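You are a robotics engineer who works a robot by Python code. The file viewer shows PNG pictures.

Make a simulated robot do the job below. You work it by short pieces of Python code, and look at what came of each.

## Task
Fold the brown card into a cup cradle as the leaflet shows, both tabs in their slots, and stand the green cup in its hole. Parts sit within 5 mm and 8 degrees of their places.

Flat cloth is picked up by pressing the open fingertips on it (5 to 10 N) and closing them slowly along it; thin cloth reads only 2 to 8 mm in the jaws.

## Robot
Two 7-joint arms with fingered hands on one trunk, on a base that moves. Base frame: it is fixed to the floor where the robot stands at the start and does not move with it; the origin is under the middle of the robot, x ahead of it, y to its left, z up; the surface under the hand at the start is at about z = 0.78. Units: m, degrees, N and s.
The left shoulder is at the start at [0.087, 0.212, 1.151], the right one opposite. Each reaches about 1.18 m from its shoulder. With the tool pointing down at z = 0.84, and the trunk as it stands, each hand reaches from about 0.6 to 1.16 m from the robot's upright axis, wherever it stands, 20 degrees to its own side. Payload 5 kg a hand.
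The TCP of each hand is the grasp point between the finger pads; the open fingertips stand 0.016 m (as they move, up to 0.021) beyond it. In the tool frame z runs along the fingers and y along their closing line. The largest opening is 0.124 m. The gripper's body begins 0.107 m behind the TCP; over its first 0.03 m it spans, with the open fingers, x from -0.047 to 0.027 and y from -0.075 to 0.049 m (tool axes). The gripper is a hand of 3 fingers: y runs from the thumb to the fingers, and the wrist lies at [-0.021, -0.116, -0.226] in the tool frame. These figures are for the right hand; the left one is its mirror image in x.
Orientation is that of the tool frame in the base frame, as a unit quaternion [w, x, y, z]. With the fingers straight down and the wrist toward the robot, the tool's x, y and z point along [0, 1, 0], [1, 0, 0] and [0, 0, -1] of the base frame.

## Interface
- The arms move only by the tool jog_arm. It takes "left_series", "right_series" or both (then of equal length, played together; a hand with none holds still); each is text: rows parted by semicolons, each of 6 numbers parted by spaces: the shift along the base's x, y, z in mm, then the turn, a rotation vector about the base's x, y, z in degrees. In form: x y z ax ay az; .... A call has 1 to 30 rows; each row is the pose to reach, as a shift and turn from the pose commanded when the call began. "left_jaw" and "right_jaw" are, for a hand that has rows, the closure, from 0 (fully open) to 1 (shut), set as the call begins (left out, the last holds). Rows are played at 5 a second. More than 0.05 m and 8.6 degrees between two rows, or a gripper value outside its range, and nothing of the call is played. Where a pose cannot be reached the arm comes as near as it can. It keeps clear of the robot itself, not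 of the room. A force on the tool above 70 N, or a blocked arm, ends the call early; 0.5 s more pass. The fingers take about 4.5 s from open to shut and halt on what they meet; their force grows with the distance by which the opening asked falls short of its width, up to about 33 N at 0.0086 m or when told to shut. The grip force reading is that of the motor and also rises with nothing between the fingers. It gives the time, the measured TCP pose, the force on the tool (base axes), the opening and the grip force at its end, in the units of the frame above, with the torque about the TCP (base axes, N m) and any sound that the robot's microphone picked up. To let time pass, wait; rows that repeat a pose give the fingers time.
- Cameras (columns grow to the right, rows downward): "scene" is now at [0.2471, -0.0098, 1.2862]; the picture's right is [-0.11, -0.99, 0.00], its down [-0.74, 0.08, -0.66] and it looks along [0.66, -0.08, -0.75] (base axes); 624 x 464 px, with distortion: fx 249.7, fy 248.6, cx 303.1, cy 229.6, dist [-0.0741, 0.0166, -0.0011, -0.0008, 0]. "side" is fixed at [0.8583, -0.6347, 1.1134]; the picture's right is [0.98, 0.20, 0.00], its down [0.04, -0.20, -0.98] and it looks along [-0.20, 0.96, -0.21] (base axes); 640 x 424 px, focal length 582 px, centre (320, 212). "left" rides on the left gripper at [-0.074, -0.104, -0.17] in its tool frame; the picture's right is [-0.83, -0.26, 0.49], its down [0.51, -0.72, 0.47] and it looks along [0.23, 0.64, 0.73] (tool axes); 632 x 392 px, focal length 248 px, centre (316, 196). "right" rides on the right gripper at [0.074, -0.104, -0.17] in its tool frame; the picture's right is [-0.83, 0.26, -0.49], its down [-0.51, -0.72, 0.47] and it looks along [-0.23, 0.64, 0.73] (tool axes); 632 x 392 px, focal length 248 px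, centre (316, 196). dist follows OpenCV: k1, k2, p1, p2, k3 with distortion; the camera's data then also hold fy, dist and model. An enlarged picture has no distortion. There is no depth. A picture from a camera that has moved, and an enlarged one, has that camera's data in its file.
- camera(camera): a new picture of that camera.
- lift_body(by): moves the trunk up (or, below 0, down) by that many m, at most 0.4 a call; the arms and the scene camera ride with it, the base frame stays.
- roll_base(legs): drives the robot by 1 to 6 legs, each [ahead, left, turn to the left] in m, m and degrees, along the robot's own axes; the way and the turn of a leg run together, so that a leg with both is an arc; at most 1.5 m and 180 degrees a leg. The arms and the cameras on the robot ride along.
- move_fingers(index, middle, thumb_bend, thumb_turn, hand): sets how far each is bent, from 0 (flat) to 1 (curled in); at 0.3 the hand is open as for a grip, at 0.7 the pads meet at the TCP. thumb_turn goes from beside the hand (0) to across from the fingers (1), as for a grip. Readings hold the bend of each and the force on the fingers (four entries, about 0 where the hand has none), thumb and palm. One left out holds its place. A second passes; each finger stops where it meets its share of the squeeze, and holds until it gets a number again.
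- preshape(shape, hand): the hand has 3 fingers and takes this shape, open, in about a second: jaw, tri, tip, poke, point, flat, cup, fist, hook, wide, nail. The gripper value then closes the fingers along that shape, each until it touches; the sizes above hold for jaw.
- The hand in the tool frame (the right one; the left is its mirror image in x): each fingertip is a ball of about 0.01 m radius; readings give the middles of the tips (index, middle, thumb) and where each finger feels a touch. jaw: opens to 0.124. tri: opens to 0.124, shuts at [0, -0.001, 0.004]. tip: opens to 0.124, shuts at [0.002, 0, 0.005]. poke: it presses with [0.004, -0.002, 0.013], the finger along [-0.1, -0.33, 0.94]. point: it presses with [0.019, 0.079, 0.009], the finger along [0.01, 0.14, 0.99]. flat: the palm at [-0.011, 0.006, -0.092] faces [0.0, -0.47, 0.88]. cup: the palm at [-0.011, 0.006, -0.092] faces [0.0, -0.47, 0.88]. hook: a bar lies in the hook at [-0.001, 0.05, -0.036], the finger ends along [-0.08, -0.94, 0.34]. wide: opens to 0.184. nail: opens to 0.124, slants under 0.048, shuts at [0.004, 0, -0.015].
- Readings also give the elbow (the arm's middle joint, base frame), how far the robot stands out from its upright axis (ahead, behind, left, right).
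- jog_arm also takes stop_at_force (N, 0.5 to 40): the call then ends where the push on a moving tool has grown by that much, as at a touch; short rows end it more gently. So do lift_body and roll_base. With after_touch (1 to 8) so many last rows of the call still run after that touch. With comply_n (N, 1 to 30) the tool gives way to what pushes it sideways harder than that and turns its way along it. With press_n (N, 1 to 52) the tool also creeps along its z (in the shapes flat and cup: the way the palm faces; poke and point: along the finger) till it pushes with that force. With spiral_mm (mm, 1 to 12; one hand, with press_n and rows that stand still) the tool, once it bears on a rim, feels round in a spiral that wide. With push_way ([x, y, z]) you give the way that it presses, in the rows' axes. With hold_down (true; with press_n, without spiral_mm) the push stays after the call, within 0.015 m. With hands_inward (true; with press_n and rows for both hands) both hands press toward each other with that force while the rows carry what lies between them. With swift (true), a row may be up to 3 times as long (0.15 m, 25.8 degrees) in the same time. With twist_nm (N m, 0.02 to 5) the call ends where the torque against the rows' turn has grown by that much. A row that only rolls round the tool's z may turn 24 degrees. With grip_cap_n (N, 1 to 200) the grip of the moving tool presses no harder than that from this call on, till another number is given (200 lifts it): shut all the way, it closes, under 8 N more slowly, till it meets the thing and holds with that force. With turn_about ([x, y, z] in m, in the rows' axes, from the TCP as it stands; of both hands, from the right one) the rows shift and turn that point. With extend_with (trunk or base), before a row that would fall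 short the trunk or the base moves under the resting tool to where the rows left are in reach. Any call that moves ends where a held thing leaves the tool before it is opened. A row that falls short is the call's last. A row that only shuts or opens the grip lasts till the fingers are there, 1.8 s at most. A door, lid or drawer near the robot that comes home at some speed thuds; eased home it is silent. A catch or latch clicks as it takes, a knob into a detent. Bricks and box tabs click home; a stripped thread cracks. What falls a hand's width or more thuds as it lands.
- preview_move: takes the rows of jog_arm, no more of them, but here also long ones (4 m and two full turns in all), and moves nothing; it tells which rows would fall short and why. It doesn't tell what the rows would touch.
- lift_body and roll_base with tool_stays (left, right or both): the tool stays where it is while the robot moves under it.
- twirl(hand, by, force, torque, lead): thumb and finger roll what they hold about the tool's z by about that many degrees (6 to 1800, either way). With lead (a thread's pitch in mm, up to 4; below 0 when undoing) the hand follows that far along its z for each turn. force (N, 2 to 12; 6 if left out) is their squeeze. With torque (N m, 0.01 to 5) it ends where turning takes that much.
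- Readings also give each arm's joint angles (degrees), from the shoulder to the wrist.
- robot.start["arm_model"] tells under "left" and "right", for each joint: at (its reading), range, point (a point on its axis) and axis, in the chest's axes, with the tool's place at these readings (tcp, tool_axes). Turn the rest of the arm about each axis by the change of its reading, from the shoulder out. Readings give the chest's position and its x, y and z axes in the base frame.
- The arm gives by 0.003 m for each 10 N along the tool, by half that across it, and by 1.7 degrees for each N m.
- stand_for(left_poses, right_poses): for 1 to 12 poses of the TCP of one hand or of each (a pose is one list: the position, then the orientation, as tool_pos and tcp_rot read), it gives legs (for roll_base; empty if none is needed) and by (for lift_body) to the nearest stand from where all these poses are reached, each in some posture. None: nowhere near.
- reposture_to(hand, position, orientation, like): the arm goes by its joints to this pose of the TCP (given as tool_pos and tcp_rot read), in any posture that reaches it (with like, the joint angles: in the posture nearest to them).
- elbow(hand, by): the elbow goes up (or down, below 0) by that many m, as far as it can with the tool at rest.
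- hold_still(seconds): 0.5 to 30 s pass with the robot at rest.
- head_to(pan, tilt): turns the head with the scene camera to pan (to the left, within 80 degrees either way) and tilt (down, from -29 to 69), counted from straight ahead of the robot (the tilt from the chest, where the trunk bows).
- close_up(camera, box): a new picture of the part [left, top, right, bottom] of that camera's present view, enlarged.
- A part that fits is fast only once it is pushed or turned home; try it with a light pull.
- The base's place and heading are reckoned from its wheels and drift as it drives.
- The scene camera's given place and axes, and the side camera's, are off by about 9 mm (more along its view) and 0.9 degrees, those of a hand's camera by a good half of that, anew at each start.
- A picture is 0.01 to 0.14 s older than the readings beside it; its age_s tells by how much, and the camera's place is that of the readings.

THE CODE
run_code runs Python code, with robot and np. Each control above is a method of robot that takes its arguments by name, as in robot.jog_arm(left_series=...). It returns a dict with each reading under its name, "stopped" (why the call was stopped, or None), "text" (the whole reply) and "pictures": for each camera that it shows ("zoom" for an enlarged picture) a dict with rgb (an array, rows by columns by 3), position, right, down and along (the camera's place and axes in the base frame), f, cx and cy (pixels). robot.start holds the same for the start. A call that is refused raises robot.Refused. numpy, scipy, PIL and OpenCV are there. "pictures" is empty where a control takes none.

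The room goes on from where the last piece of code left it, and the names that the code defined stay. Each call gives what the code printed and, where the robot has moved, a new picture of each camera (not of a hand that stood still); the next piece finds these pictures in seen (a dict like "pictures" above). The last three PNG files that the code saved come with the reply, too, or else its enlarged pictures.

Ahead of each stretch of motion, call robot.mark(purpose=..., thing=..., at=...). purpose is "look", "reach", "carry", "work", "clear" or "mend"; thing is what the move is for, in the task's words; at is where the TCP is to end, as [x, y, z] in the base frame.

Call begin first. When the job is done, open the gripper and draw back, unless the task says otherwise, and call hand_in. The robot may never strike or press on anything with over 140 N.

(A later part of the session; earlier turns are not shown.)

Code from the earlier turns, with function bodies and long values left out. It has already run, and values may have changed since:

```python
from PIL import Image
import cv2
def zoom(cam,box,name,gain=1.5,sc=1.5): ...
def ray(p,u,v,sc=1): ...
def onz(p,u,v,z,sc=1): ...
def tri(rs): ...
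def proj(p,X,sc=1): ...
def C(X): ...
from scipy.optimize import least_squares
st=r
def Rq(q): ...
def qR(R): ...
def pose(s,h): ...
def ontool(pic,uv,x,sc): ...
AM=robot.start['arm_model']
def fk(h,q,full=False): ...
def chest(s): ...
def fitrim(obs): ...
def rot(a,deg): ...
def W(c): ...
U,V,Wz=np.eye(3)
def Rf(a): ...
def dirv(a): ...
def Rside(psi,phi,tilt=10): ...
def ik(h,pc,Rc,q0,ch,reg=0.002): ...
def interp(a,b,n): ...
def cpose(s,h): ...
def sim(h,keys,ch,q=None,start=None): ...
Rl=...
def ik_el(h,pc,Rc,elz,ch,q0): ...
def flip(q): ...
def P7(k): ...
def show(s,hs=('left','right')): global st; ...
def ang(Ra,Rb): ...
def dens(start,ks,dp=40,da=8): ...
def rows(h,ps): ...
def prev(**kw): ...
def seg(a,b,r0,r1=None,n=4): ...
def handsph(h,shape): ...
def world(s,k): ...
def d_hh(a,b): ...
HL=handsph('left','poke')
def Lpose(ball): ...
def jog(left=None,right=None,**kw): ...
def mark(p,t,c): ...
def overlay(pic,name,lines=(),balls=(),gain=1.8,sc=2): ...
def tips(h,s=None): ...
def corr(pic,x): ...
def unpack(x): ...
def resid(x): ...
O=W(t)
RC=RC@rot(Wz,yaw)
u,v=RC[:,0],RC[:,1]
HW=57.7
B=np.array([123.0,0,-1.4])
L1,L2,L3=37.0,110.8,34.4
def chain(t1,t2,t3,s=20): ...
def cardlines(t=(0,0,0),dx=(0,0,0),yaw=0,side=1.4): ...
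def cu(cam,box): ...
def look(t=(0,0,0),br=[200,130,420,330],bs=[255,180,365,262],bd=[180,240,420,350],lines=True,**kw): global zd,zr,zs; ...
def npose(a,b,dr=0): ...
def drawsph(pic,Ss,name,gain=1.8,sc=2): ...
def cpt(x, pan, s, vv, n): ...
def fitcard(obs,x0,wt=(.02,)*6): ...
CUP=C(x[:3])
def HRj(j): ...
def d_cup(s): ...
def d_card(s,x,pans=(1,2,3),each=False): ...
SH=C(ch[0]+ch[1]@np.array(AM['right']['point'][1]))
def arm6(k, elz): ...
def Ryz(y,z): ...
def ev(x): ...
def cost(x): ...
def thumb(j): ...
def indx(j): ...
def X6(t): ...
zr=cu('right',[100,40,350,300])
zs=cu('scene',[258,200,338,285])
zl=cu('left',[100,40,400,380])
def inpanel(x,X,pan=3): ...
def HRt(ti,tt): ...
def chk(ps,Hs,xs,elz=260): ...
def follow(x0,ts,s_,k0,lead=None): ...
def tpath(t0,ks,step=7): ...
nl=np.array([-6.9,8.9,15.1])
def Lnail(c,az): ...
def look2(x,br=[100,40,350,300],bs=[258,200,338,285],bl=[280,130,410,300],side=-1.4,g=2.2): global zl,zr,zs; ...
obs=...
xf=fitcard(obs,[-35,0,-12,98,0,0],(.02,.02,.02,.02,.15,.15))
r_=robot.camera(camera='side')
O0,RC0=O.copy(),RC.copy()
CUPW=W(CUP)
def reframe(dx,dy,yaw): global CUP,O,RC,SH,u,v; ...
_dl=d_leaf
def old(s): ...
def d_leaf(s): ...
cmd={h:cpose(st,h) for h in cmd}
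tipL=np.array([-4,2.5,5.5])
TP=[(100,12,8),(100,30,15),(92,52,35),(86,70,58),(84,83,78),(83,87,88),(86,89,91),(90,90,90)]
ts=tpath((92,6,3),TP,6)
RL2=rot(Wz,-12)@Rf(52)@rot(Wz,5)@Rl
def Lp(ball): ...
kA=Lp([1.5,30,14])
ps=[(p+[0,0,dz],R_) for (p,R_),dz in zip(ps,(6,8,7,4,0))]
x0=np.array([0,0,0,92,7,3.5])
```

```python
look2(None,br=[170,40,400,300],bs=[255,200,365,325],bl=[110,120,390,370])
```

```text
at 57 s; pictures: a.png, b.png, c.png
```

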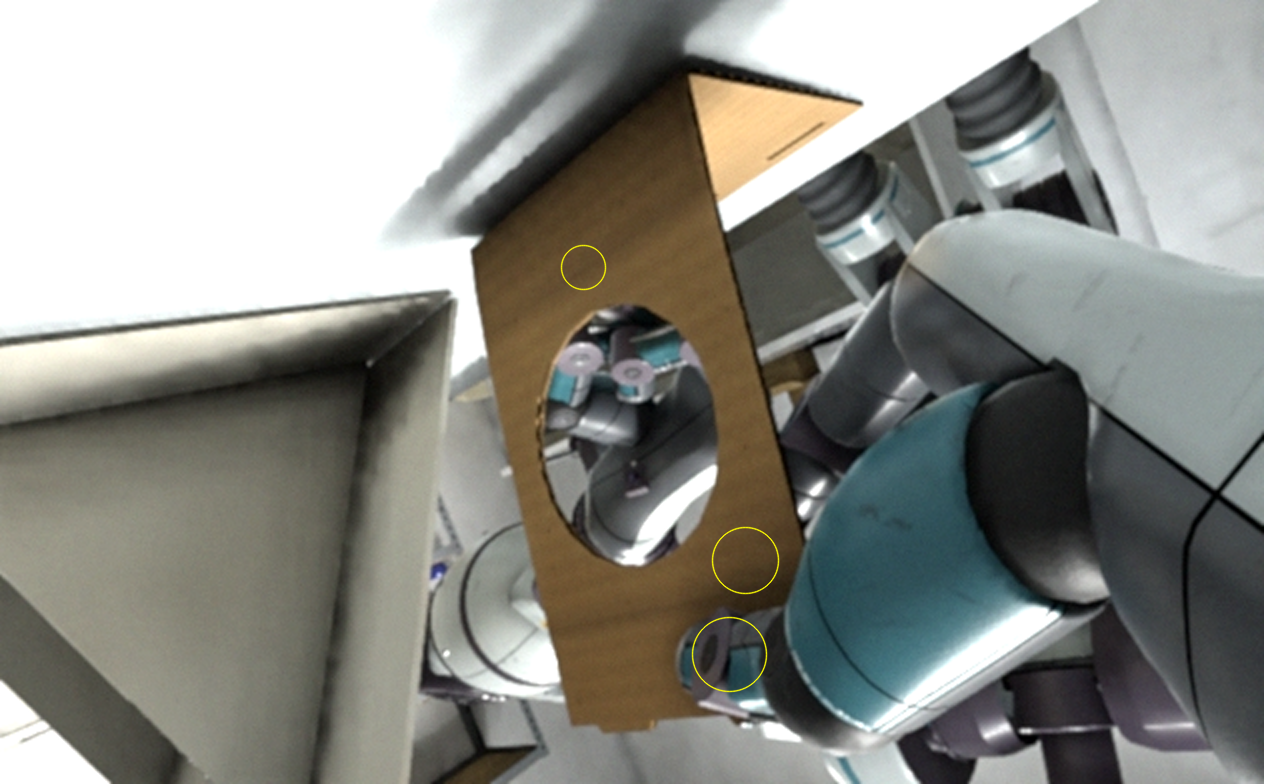

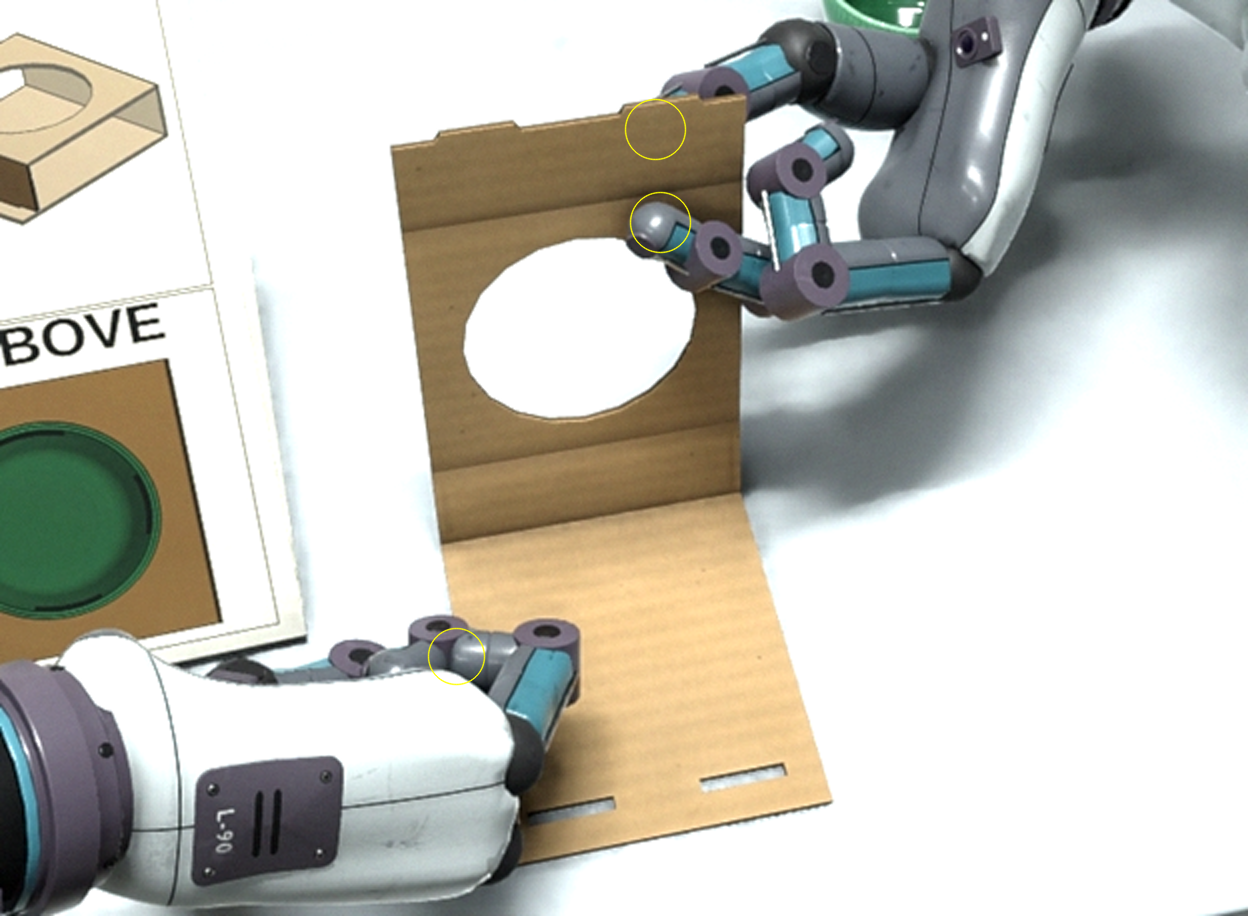

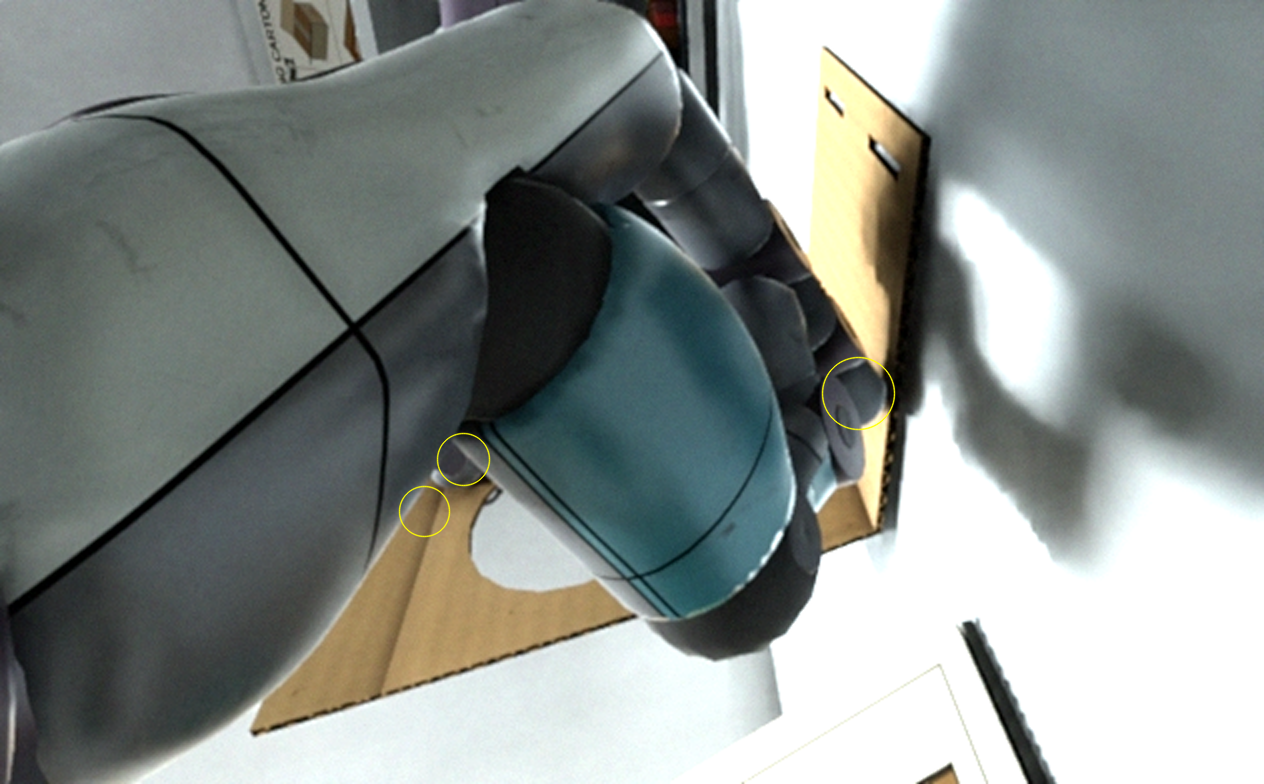

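```python
def cpt(x,pan,s,vv,n):
    t=x[3:6];Cc,D,E=chain(*t);P=[np.array([0,0,-1.4]),B,Cc,D][pan];a=[0,t[0],t[0]+t[1],sum(t)][pan]
    X=P+s*dirv(a)+n*dirv(a+90)+vv*V
    if len(x)>6: X=cv2.Rodrigues(np.radians([0,-x[6],0]))[0]@X
    return cv2.Rodrigues(np.radians([0,0,x[2]]))[0]@X+[x[0],x[1],0]
def fitcard(obs,x0,wt=None):
    wt=np.full(len(x0),.02) if wt is None else np.array(wt)
    def res(x):
        out=[]
        for pic,uv,a in obs:
            X=W(cpt(x,*a));out+=list((proj(pic,X,2)-uv)/2/pic['f']*((X-pic['position'])@pic['along'])*1000)
        return np.r_[out,(x-x0)*wt]
    s=least_squares(res,np.array(x0,float));print('card',s.x.round(2),'res',s.fun[:-len(x0)].round(1));return s.x
obs=[(zr,(863,104),(0,0,-HW,1.4)),(zr,(688,72),(1,0,-HW,0)),(zr,(471,251),(1,0,HW,-1.4)),(zr,(571,726),(3,L3,HW,-1.4)),
(zs,(391,149),(3,L3,HW,1.4)),(zs,(746,98),(3,L3,-HW,1.4)),(zs,(741,492),(1,1,-HW,1.4)),(zs,(442,544),(1,1,HW,1.4)),(zs,(403,232),(3,0,HW,1.4)),(zs,(741,182),(3,0,-HW,1.4)),(zs,(433,471),(2,0,HW,1.4)),(zs,(740,422),(2,0,-HW,1.4)),(zs,(832,801),(0,0,-HW,1.4)),
(zl,(921,140),(0,0,HW,1.4)),(zl,(823,46),(0,0,-HW,1.4)),(zl,(877,527),(1,1,HW,1.4)),(zl,(251,731),(3,L3,HW,1.4)),(zl,(380,694),(3,0,HW,1.4))]
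xf=fitcard(obs,[-45,-35,13,70,0,0,2])
print([inpanel(xf,X) for X in tips('right')],inpanel(xf,tips('left')[0],0))
```

```text
card [-53.77 -39.41  14.42  71.36   5.24   0.23   2.13] res [ 1.4  0.1  0.5 -1.5  0.6 -2.   2.1  0.2 -0.9 -2.1 -0.4 -1.9 -0.8  1.2 -1.2  0.8 -1.3 -1.   0.6 -1.2 -1.4  0.2 -0.7 -0.4 -1.   0.4  1.8  0.4  1.3
  0.8  0.9  0.2 -0.3 -1.3  0.4 -2. ]
[array([ -7.9743, -27.869 ,   8.051 ]), array([  0.1504, -91.4602,  -8.5215]), array([ 14.87  , -31.2884, -13.0525])] [71.3202 58.5336 12.8715]
at 57 s; pictures: none, as the robot has not moved
```

```python
reframe(xf[0],xf[1],xf[2]);xf[:3]=0
cmd={h:cpose(st,h) for h in cmd}
def thumb(j): return np.array([-0.3,-(8+64.8*(1-j)),3.4])
def indx(j): return np.array([-0.6+4*j**3,10+61.4*(1-j),5.])
J2=0.6;R3=Rside(113,19,0);kR=(cpt(xf,3,25,-48,-34)-R3@thumb(J2),R3)
print(cmd['right'][0],kR[0],inpanel(xf,kR[0]+R3@indx(J2)))
tipL=np.array([-4.6,1.4,4.8])
kA=Lp([1.5,30,17]);pl=interp(cmd['left'],kA,7);pl=[(p+[0,0,dz],R_) for (p,R_),dz in zip(pl,(10,14,14,12,9,5,0))]
pl[0]=(cmd['left'][0]+[-3,0,10],pl[0][1])
pr=interp(cmd['right'],kR,7)
chk(pr[-1:],HRt(indx(J2),thumb(J2)),[xf[:6]],176);prev(left=pl,right=pr)
mark('mend','brown card',kA[0])
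s=jog(left=pl,right=pr,right_jaw=J2)
look2(np.array([0,0,0,70,5,0]),br=[170,40,400,300],bs=[255,200,365,325],bl=[110,120,390,370],side=1.4)
```

```text
[157.8384 -33.5226 149.8874] [162.6091 -51.1171 150.8029] [-13.3403 -46.3035  22.7409]
[163. -51. 151.] [71.  5.  0.] card [106.3  19.2  21. ] thumb [169.  15.] cup -7 tab 52/73 left 118 L-card 45 q6 111 tip [169.  177.9]
every row is in reach
left fingertips at the last pose, as now bent (base frame): [[0.408, 0.095, 0.798], [0.371, 0.098, 0.85], [0.364, 0.094, 0.829]]
right fingertips at the last pose, as now bent (base frame): [[0.572, 0.076, 0.926], [0.613, 0.023, 0.929], [0.599, 0.083, 0.941]]
t 59.6 stopped: None
  > left joints allow a turn about the tool's z of: [200.0, -70.0]
  > right joints allow a turn about the tool's z of: [250.0, -170.0]
left tcp [ 0.4 30.8 22.8] F [ 0.1 -0.  -0.4] T [0.01 0.03 0.01] open 0.0 grip 0.1 poke [0.71, 0.93, 1.0, 1.0] ff [0.0, 0.0, 0.0, 0.0, 0.0, 0.0]
   q [53.7, 45.5, -73.3, 139.6, 1.0, -45.5, -20.0] elbow [-216.  616.  127.]
   tips tool [[-5.1, 0.2, 4.2], [12.9, -5.3, -57.3], [-7.7, -4.2, -50.2]] card [[0.4, 30.1, 16.2], [-34.7, 45.1, 68.0], [-42.2, 43.8, 47.6]]
    left joints allow a turn about the tool's z of [200.0, -70.0]
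right tcp [161.6 -50.3 150.8] F [-0.4 -0.9  1.1] T [-0.01  0.03 -0.03] open 0.0492 grip 0.1 tip [0.53, 0.93, 0.54, 1.0] ff [0.0, 0.1, 0.0, 0.0, 0.0, 0.1]
   q [68.7, 41.6, -46.7, 79.5, -35.1, 106.9, -31.1] elbow [-125. -423.  182.]
   tips tool [[0.4, 33.0, 4.6], [-12.9, -3.6, -56.8], [0.4, -36.0, 2.6]] card [[130.8, -45.8, 138.9], [167.3, -108.2, 146.1], [194.5, -47.8, 165.3]]
    right joints allow a turn about the tool's z of [250.0, -170.0]
at 60 s; pictures: scene, right, left, side, a.png, b.png, c.png
```

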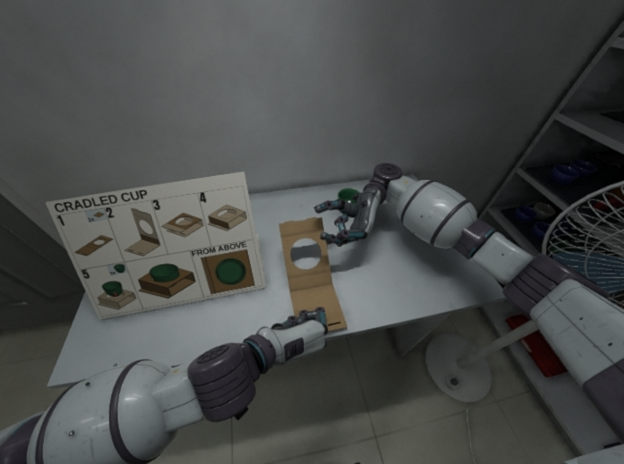

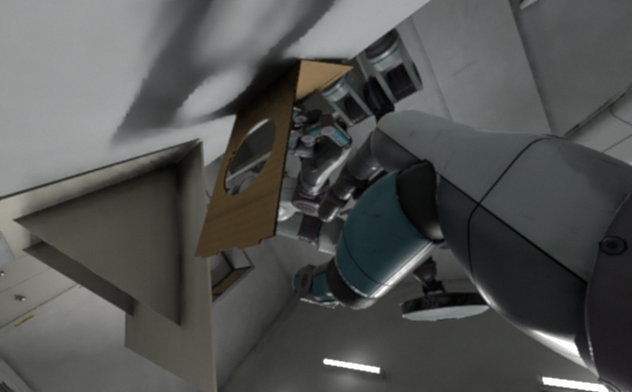

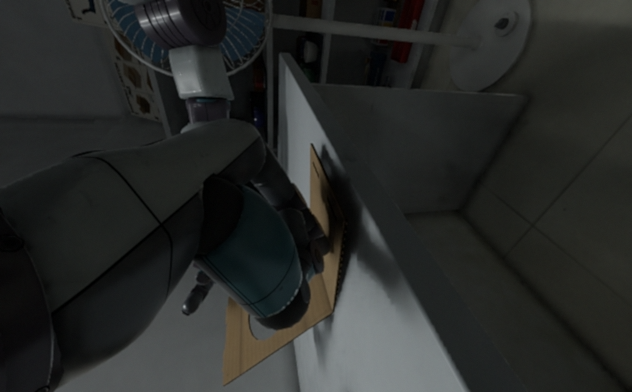

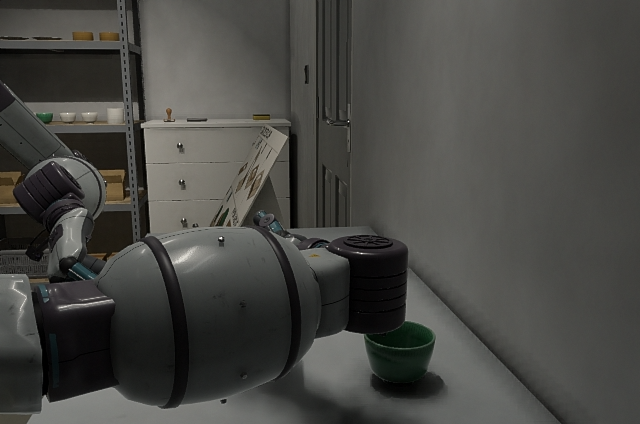

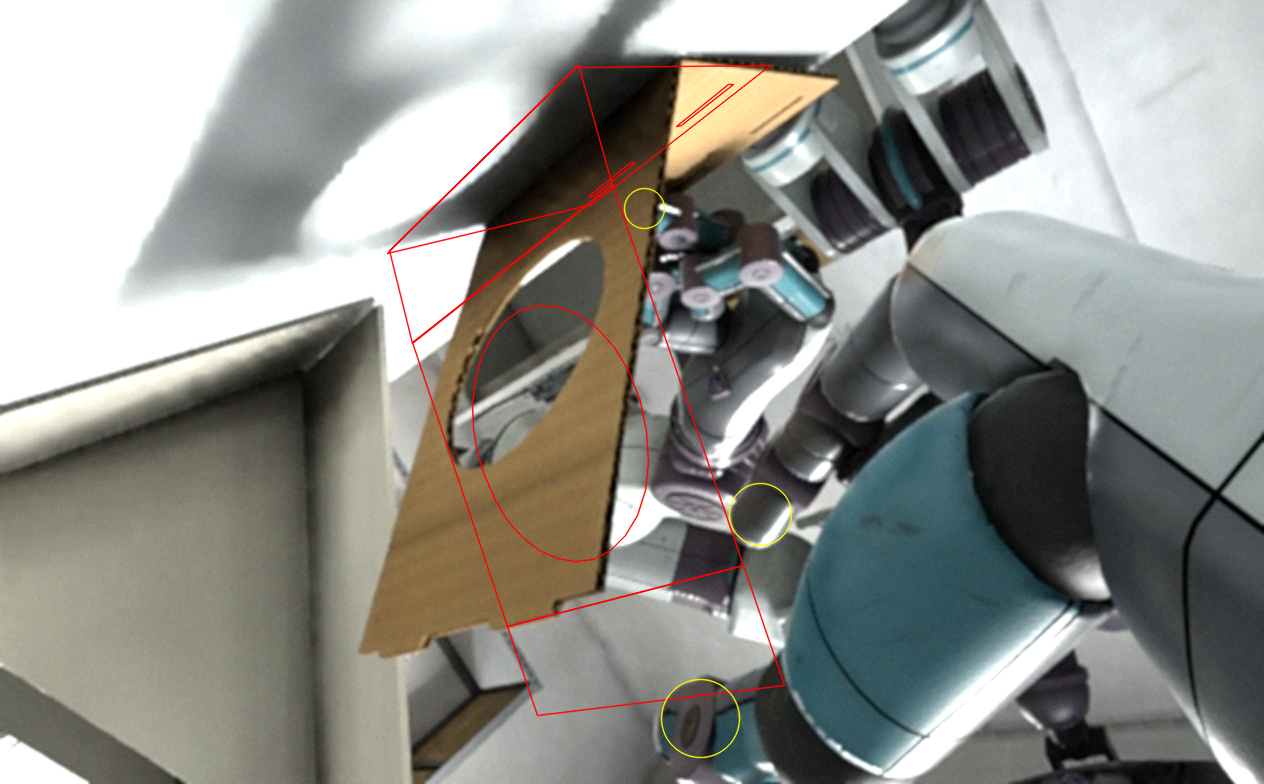

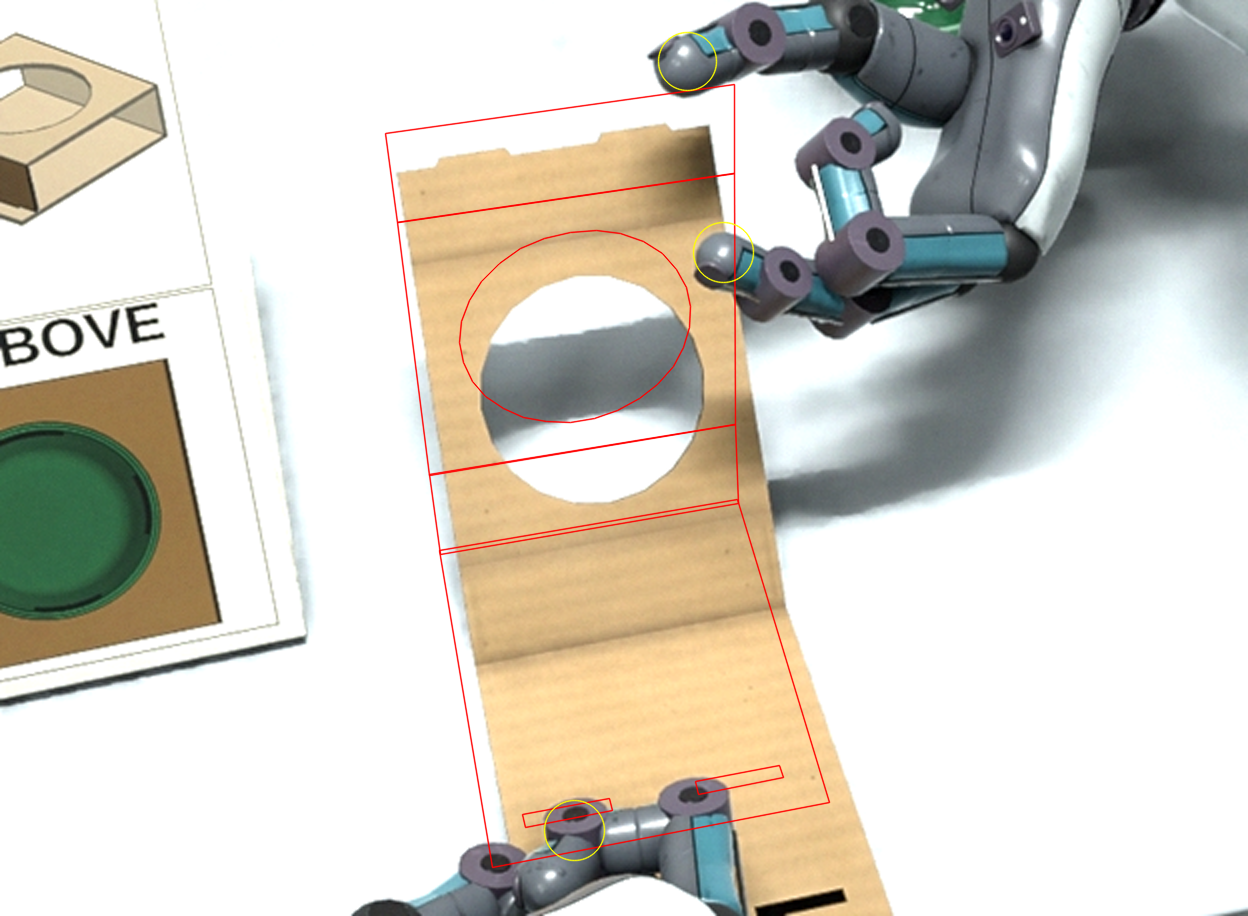

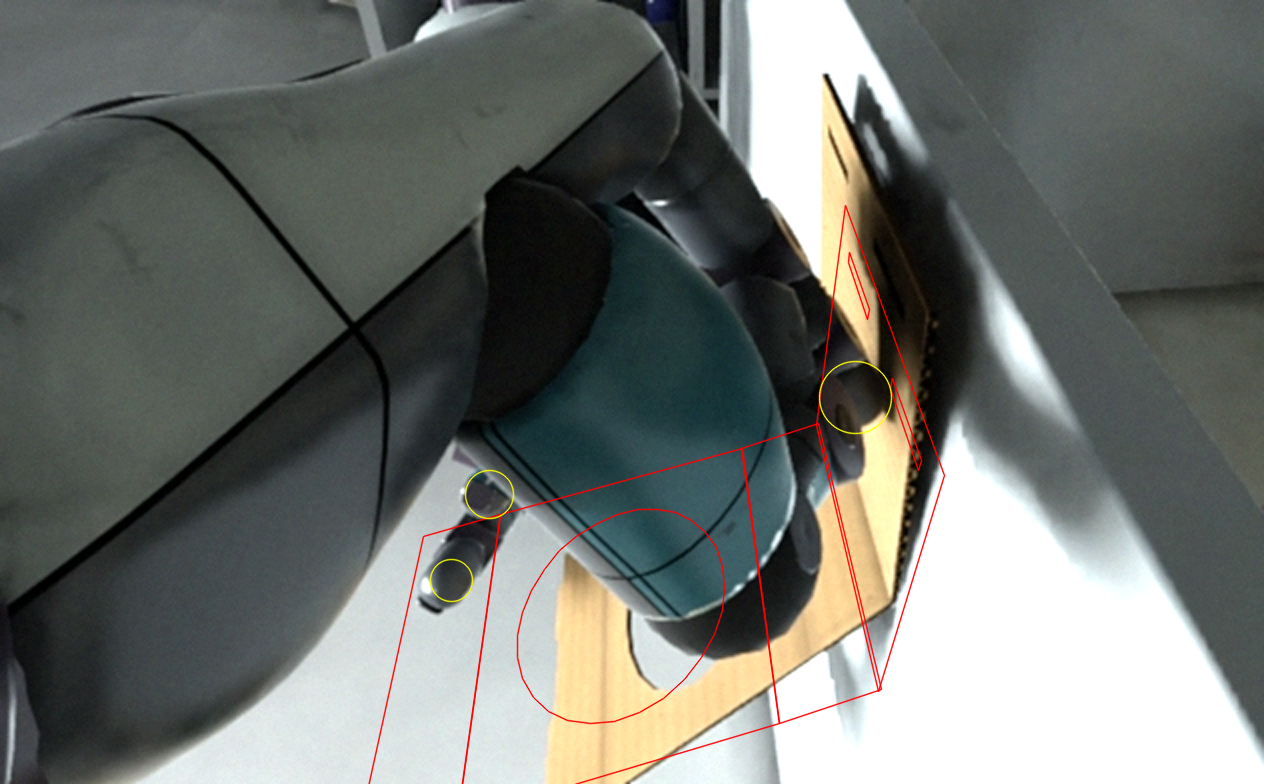

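```python
look2(None,br=[170,40,400,300],bs=[255,205,375,345],bl=[190,120,400,390],g=1.8)
z_=cu('side',[340,290,460,400]);overlay(z_,'d.png',[[CUP+41.3*np.array([np.cos(a),np.sin(a),0]) for a in np.linspace(0,6.3,40)]],[],2,1)
im=Image.open('c.png');im.paste(Image.open('d.png').resize((400,265)),(860,0));im.save('c.png');import os;os.remove('d.png')
```

```text
at 60 s; pictures: a.png, b.png, c.png
```

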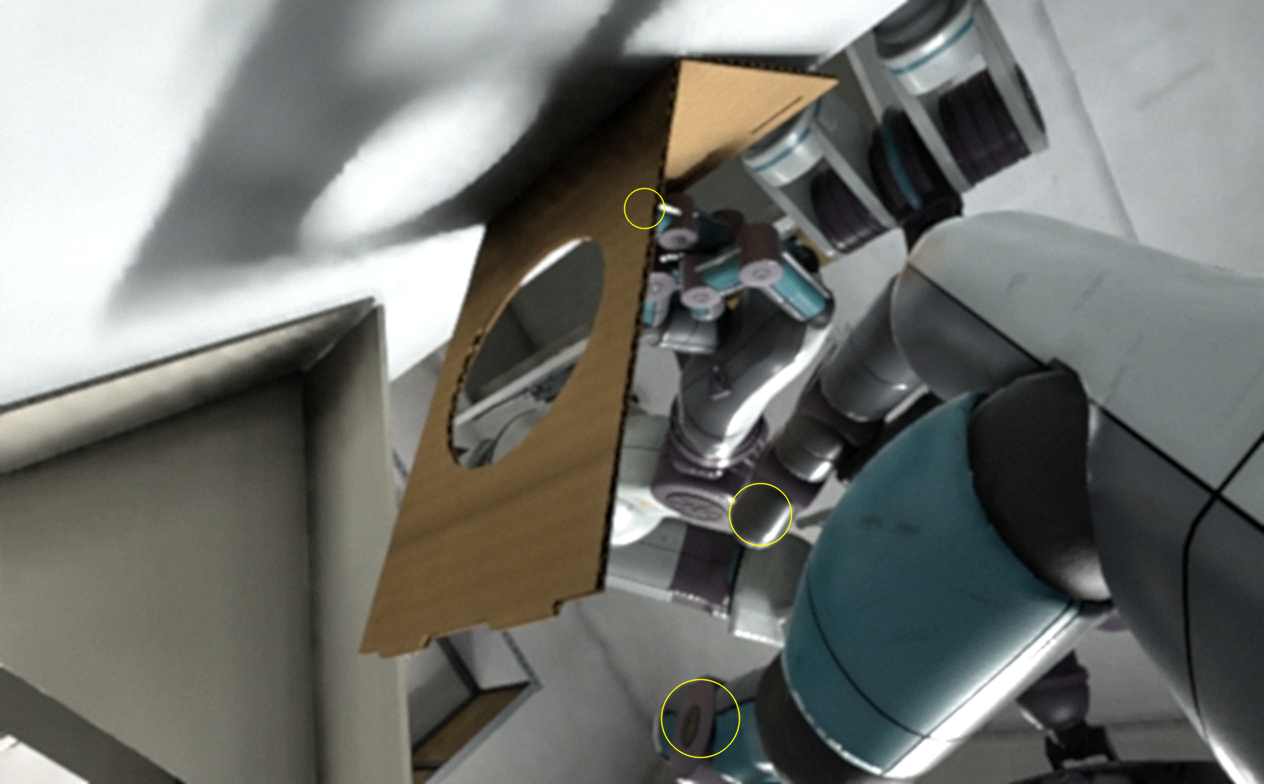

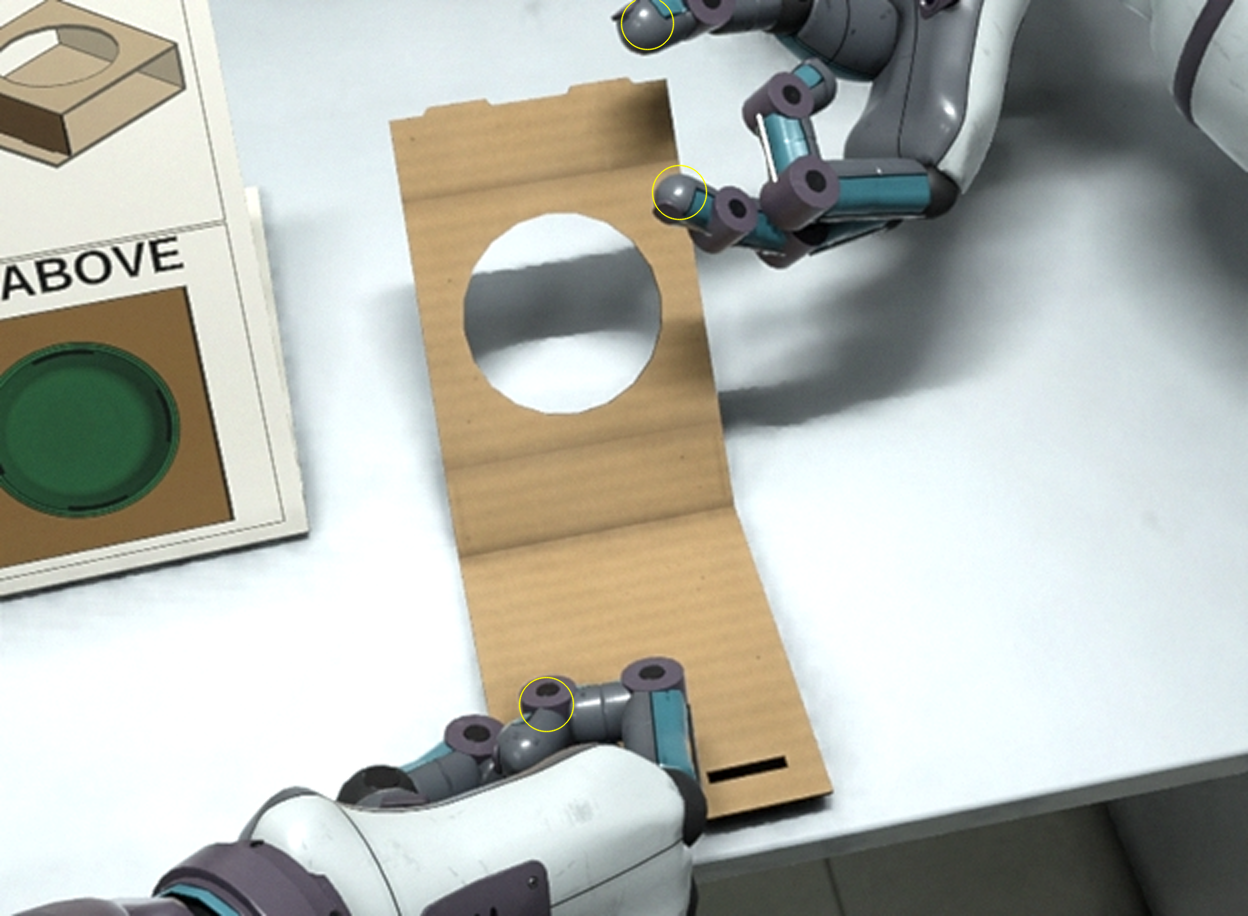

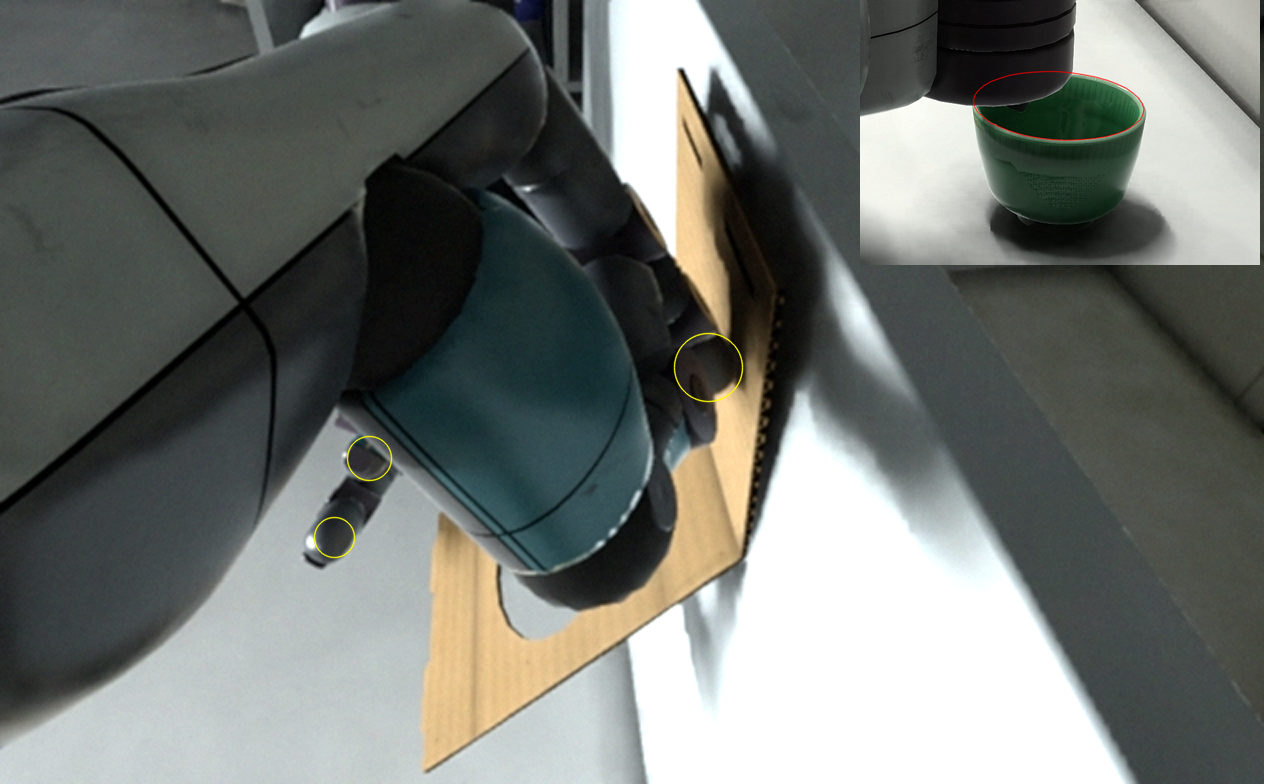

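```python
def cpt(x,pan,s,vv,n):
    t=x[3:6];Cc,D,E=chain(*t);P=[np.array([0,0,-1.4]),B,Cc,D][pan];a=[0,t[0],t[0]+t[1],sum(t)][pan]
    X=P+s*dirv(a)+n*dirv(a+90)+vv*V
    if len(x)>6:
        pv=B if x[6]<0 else np.zeros(3);X=pv+cv2.Rodrigues(np.radians([0,-x[6],0]))[0]@(X-pv)
    return cv2.Rodrigues(np.radians([0,0,x[2]]))[0]@X+[x[0],x[1],0]
obs=[(zr,(838,82),(0,0,-HW,1.4)),(zr,(680,59),(1,0,-HW,0)),(zr,(486,226),(1,0,HW,-1.4)),(zr,(359,654),(3,L3,HW,-1.4)),(zr,(597,591),(3,L3,-HW,-1.4)),
(zs,(389,122),(3,L3,HW,1.4)),(zs,(666,79),(3,L3,-HW,1.4)),(zs,(734,503),(1,.5,-HW,1.4)),(zs,(460,557),(1,.5,HW,1.4)),(zs,(402,202),(3,0,HW,1.4)),(zs,(446,471),(2,0,HW,1.4)),(zs,(720,421),(2,0,-HW,1.4)),(zs,(833,792),(0,0,-HW,1.4)),
(zl,(777,291),(0,0,HW,1.4)),(zl,(678,69),(0,0,-HW,1.4)),(zl,(741,557),(1,.5,HW,1.4)),(zl,(423,771),(3,L3,HW,1.4)),(zl,(440,514),(3,L3,-HW,1.4))]
xf=fitcard(obs,[-40,0,0,45,0,0,-4])
print(inpanel(xf,tips('left')[0],0),old(np.r_[cpt(xf,0,0,0,0),0][None]))
print('table edge',old(np.array([np.r_[C(onz(zs,*uv,O[2]-.003,2)),0] for uv in((720,862),(1240,754))])))
```

```text
card [-48.86  -6.34   0.48  49.71  -8.87  18.92  -5.18] res [ 0.4 -1.3 -0.2 -2.4 -0.  -2.8  1.1 -1.7 -0.2 -1.6  0.  -1.5  0.1 -0.9 -0.3  1.9 -1.1  0.9 -0.4 -0.8 -0.9 -0.3  0.4 -0.2 -0.8 -1.2 -0.6  0.6  0.1
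  0.5  1.4  0.4  0.   0.5  0.1  0.2]
[48.2667 36.0731 10.9083] [[-145.9728  -32.0683    9.7077    0.    ]]
table edge [[-157.5633  -46.8256   -3.        0.    ]
 [-153.9997 -246.2787   -3.        0.    ]]
at 60 s; pictures: none, as the robot has not moved
```

```python
cmd['left']=(cpose(st,'left')[0],cmd['left'][1]);p0,R0_=cmd['left']
ps=[(p0+[0,0,-4],R0_),(p0+[0,0,-6.5],R0_),(p0+[0,0,-6.5],R0_),(p0+[0,0,-6.5],R0_)]+[(p0+[84*f,-38*f,-6.5],R0_) for f in (.04,.12,.24,.38,.52,.66,.8,.92,1)]
prev(left=ps);print(d_leaf(world(HL,ps[-1])))
mark('mend','brown card',ps[-1][0])
s=jog(left=ps,press_n=4,push_way=[0,0,-1],hold_down=True)
look2(np.array([xf[0]+84,xf[1]-38,xf[2],45,0,0]),br=[60,20,400,300],bs=[255,185,385,315],bl=[190,100,400,390],g=1.8,side=1.4)
```

```text
every row is in reach
left fingertips at the last pose, as now bent (base frame): [[0.5, 0.088, 0.792], [0.463, 0.091, 0.843], [0.456, 0.087, 0.822]]
71.79746653212253
t 62.7 stopped: None
  > left joints allow a turn about the tool's z of: [220.0, -70.0]
left tcp [84.2 -9.  15.7] F [-0.8 -0.4  2.4] T [-0.04 -0.05 -0.03] open 0.0 grip 0.0 poke [0.71, 0.93, 1.0, 1.0] ff [2.7, 0.1, 0.0, 0.1, 0.0, 0.0]
   q [61.3, 39.1, -72.9, 129.3, 9.1, -43.1, -22.5] elbow [-157.  574.  124.]
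   tips tool [[-5.1, 0.2, 4.2], [12.9, -5.3, -57.3], [-7.7, -4.2, -50.2]] card [[84.2, -9.7, 9.1], [49.2, 5.4, 60.9], [41.6, 4.0, 40.5]]
    left_still pressing with 4
    left_touch [[-0.008, 0.005, 0.015], None, None]
    left joints allow a turn about the tool's z of [220.0, -70.0]
right tcp [161.5 -50.4 150.7] F [-0.1 -0.7 -0.1] T [-0.    0.02 -0.05] open 0.0492 grip 0.0 tip [0.53, 0.93, 0.54, 1.0] ff [0.0, 0.1, 0.0, 0.0, 0.0, 0.0]
   q [68.7, 41.6, -46.7, 79.4, -35.1, 106.9, -31.1] elbow [-125. -423.  182.]
   tips tool [[0.4, 33.0, 4.6], [-12.9, -3.6, -56.8], [0.4, -36.0, 2.6]] card [[130.7, -45.9, 138.8], [167.3, -108.3, 146.0], [194.5, -47.9, 165.2]]
at 63 s; pictures: scene, left, side, a.png, b.png, c.png
```

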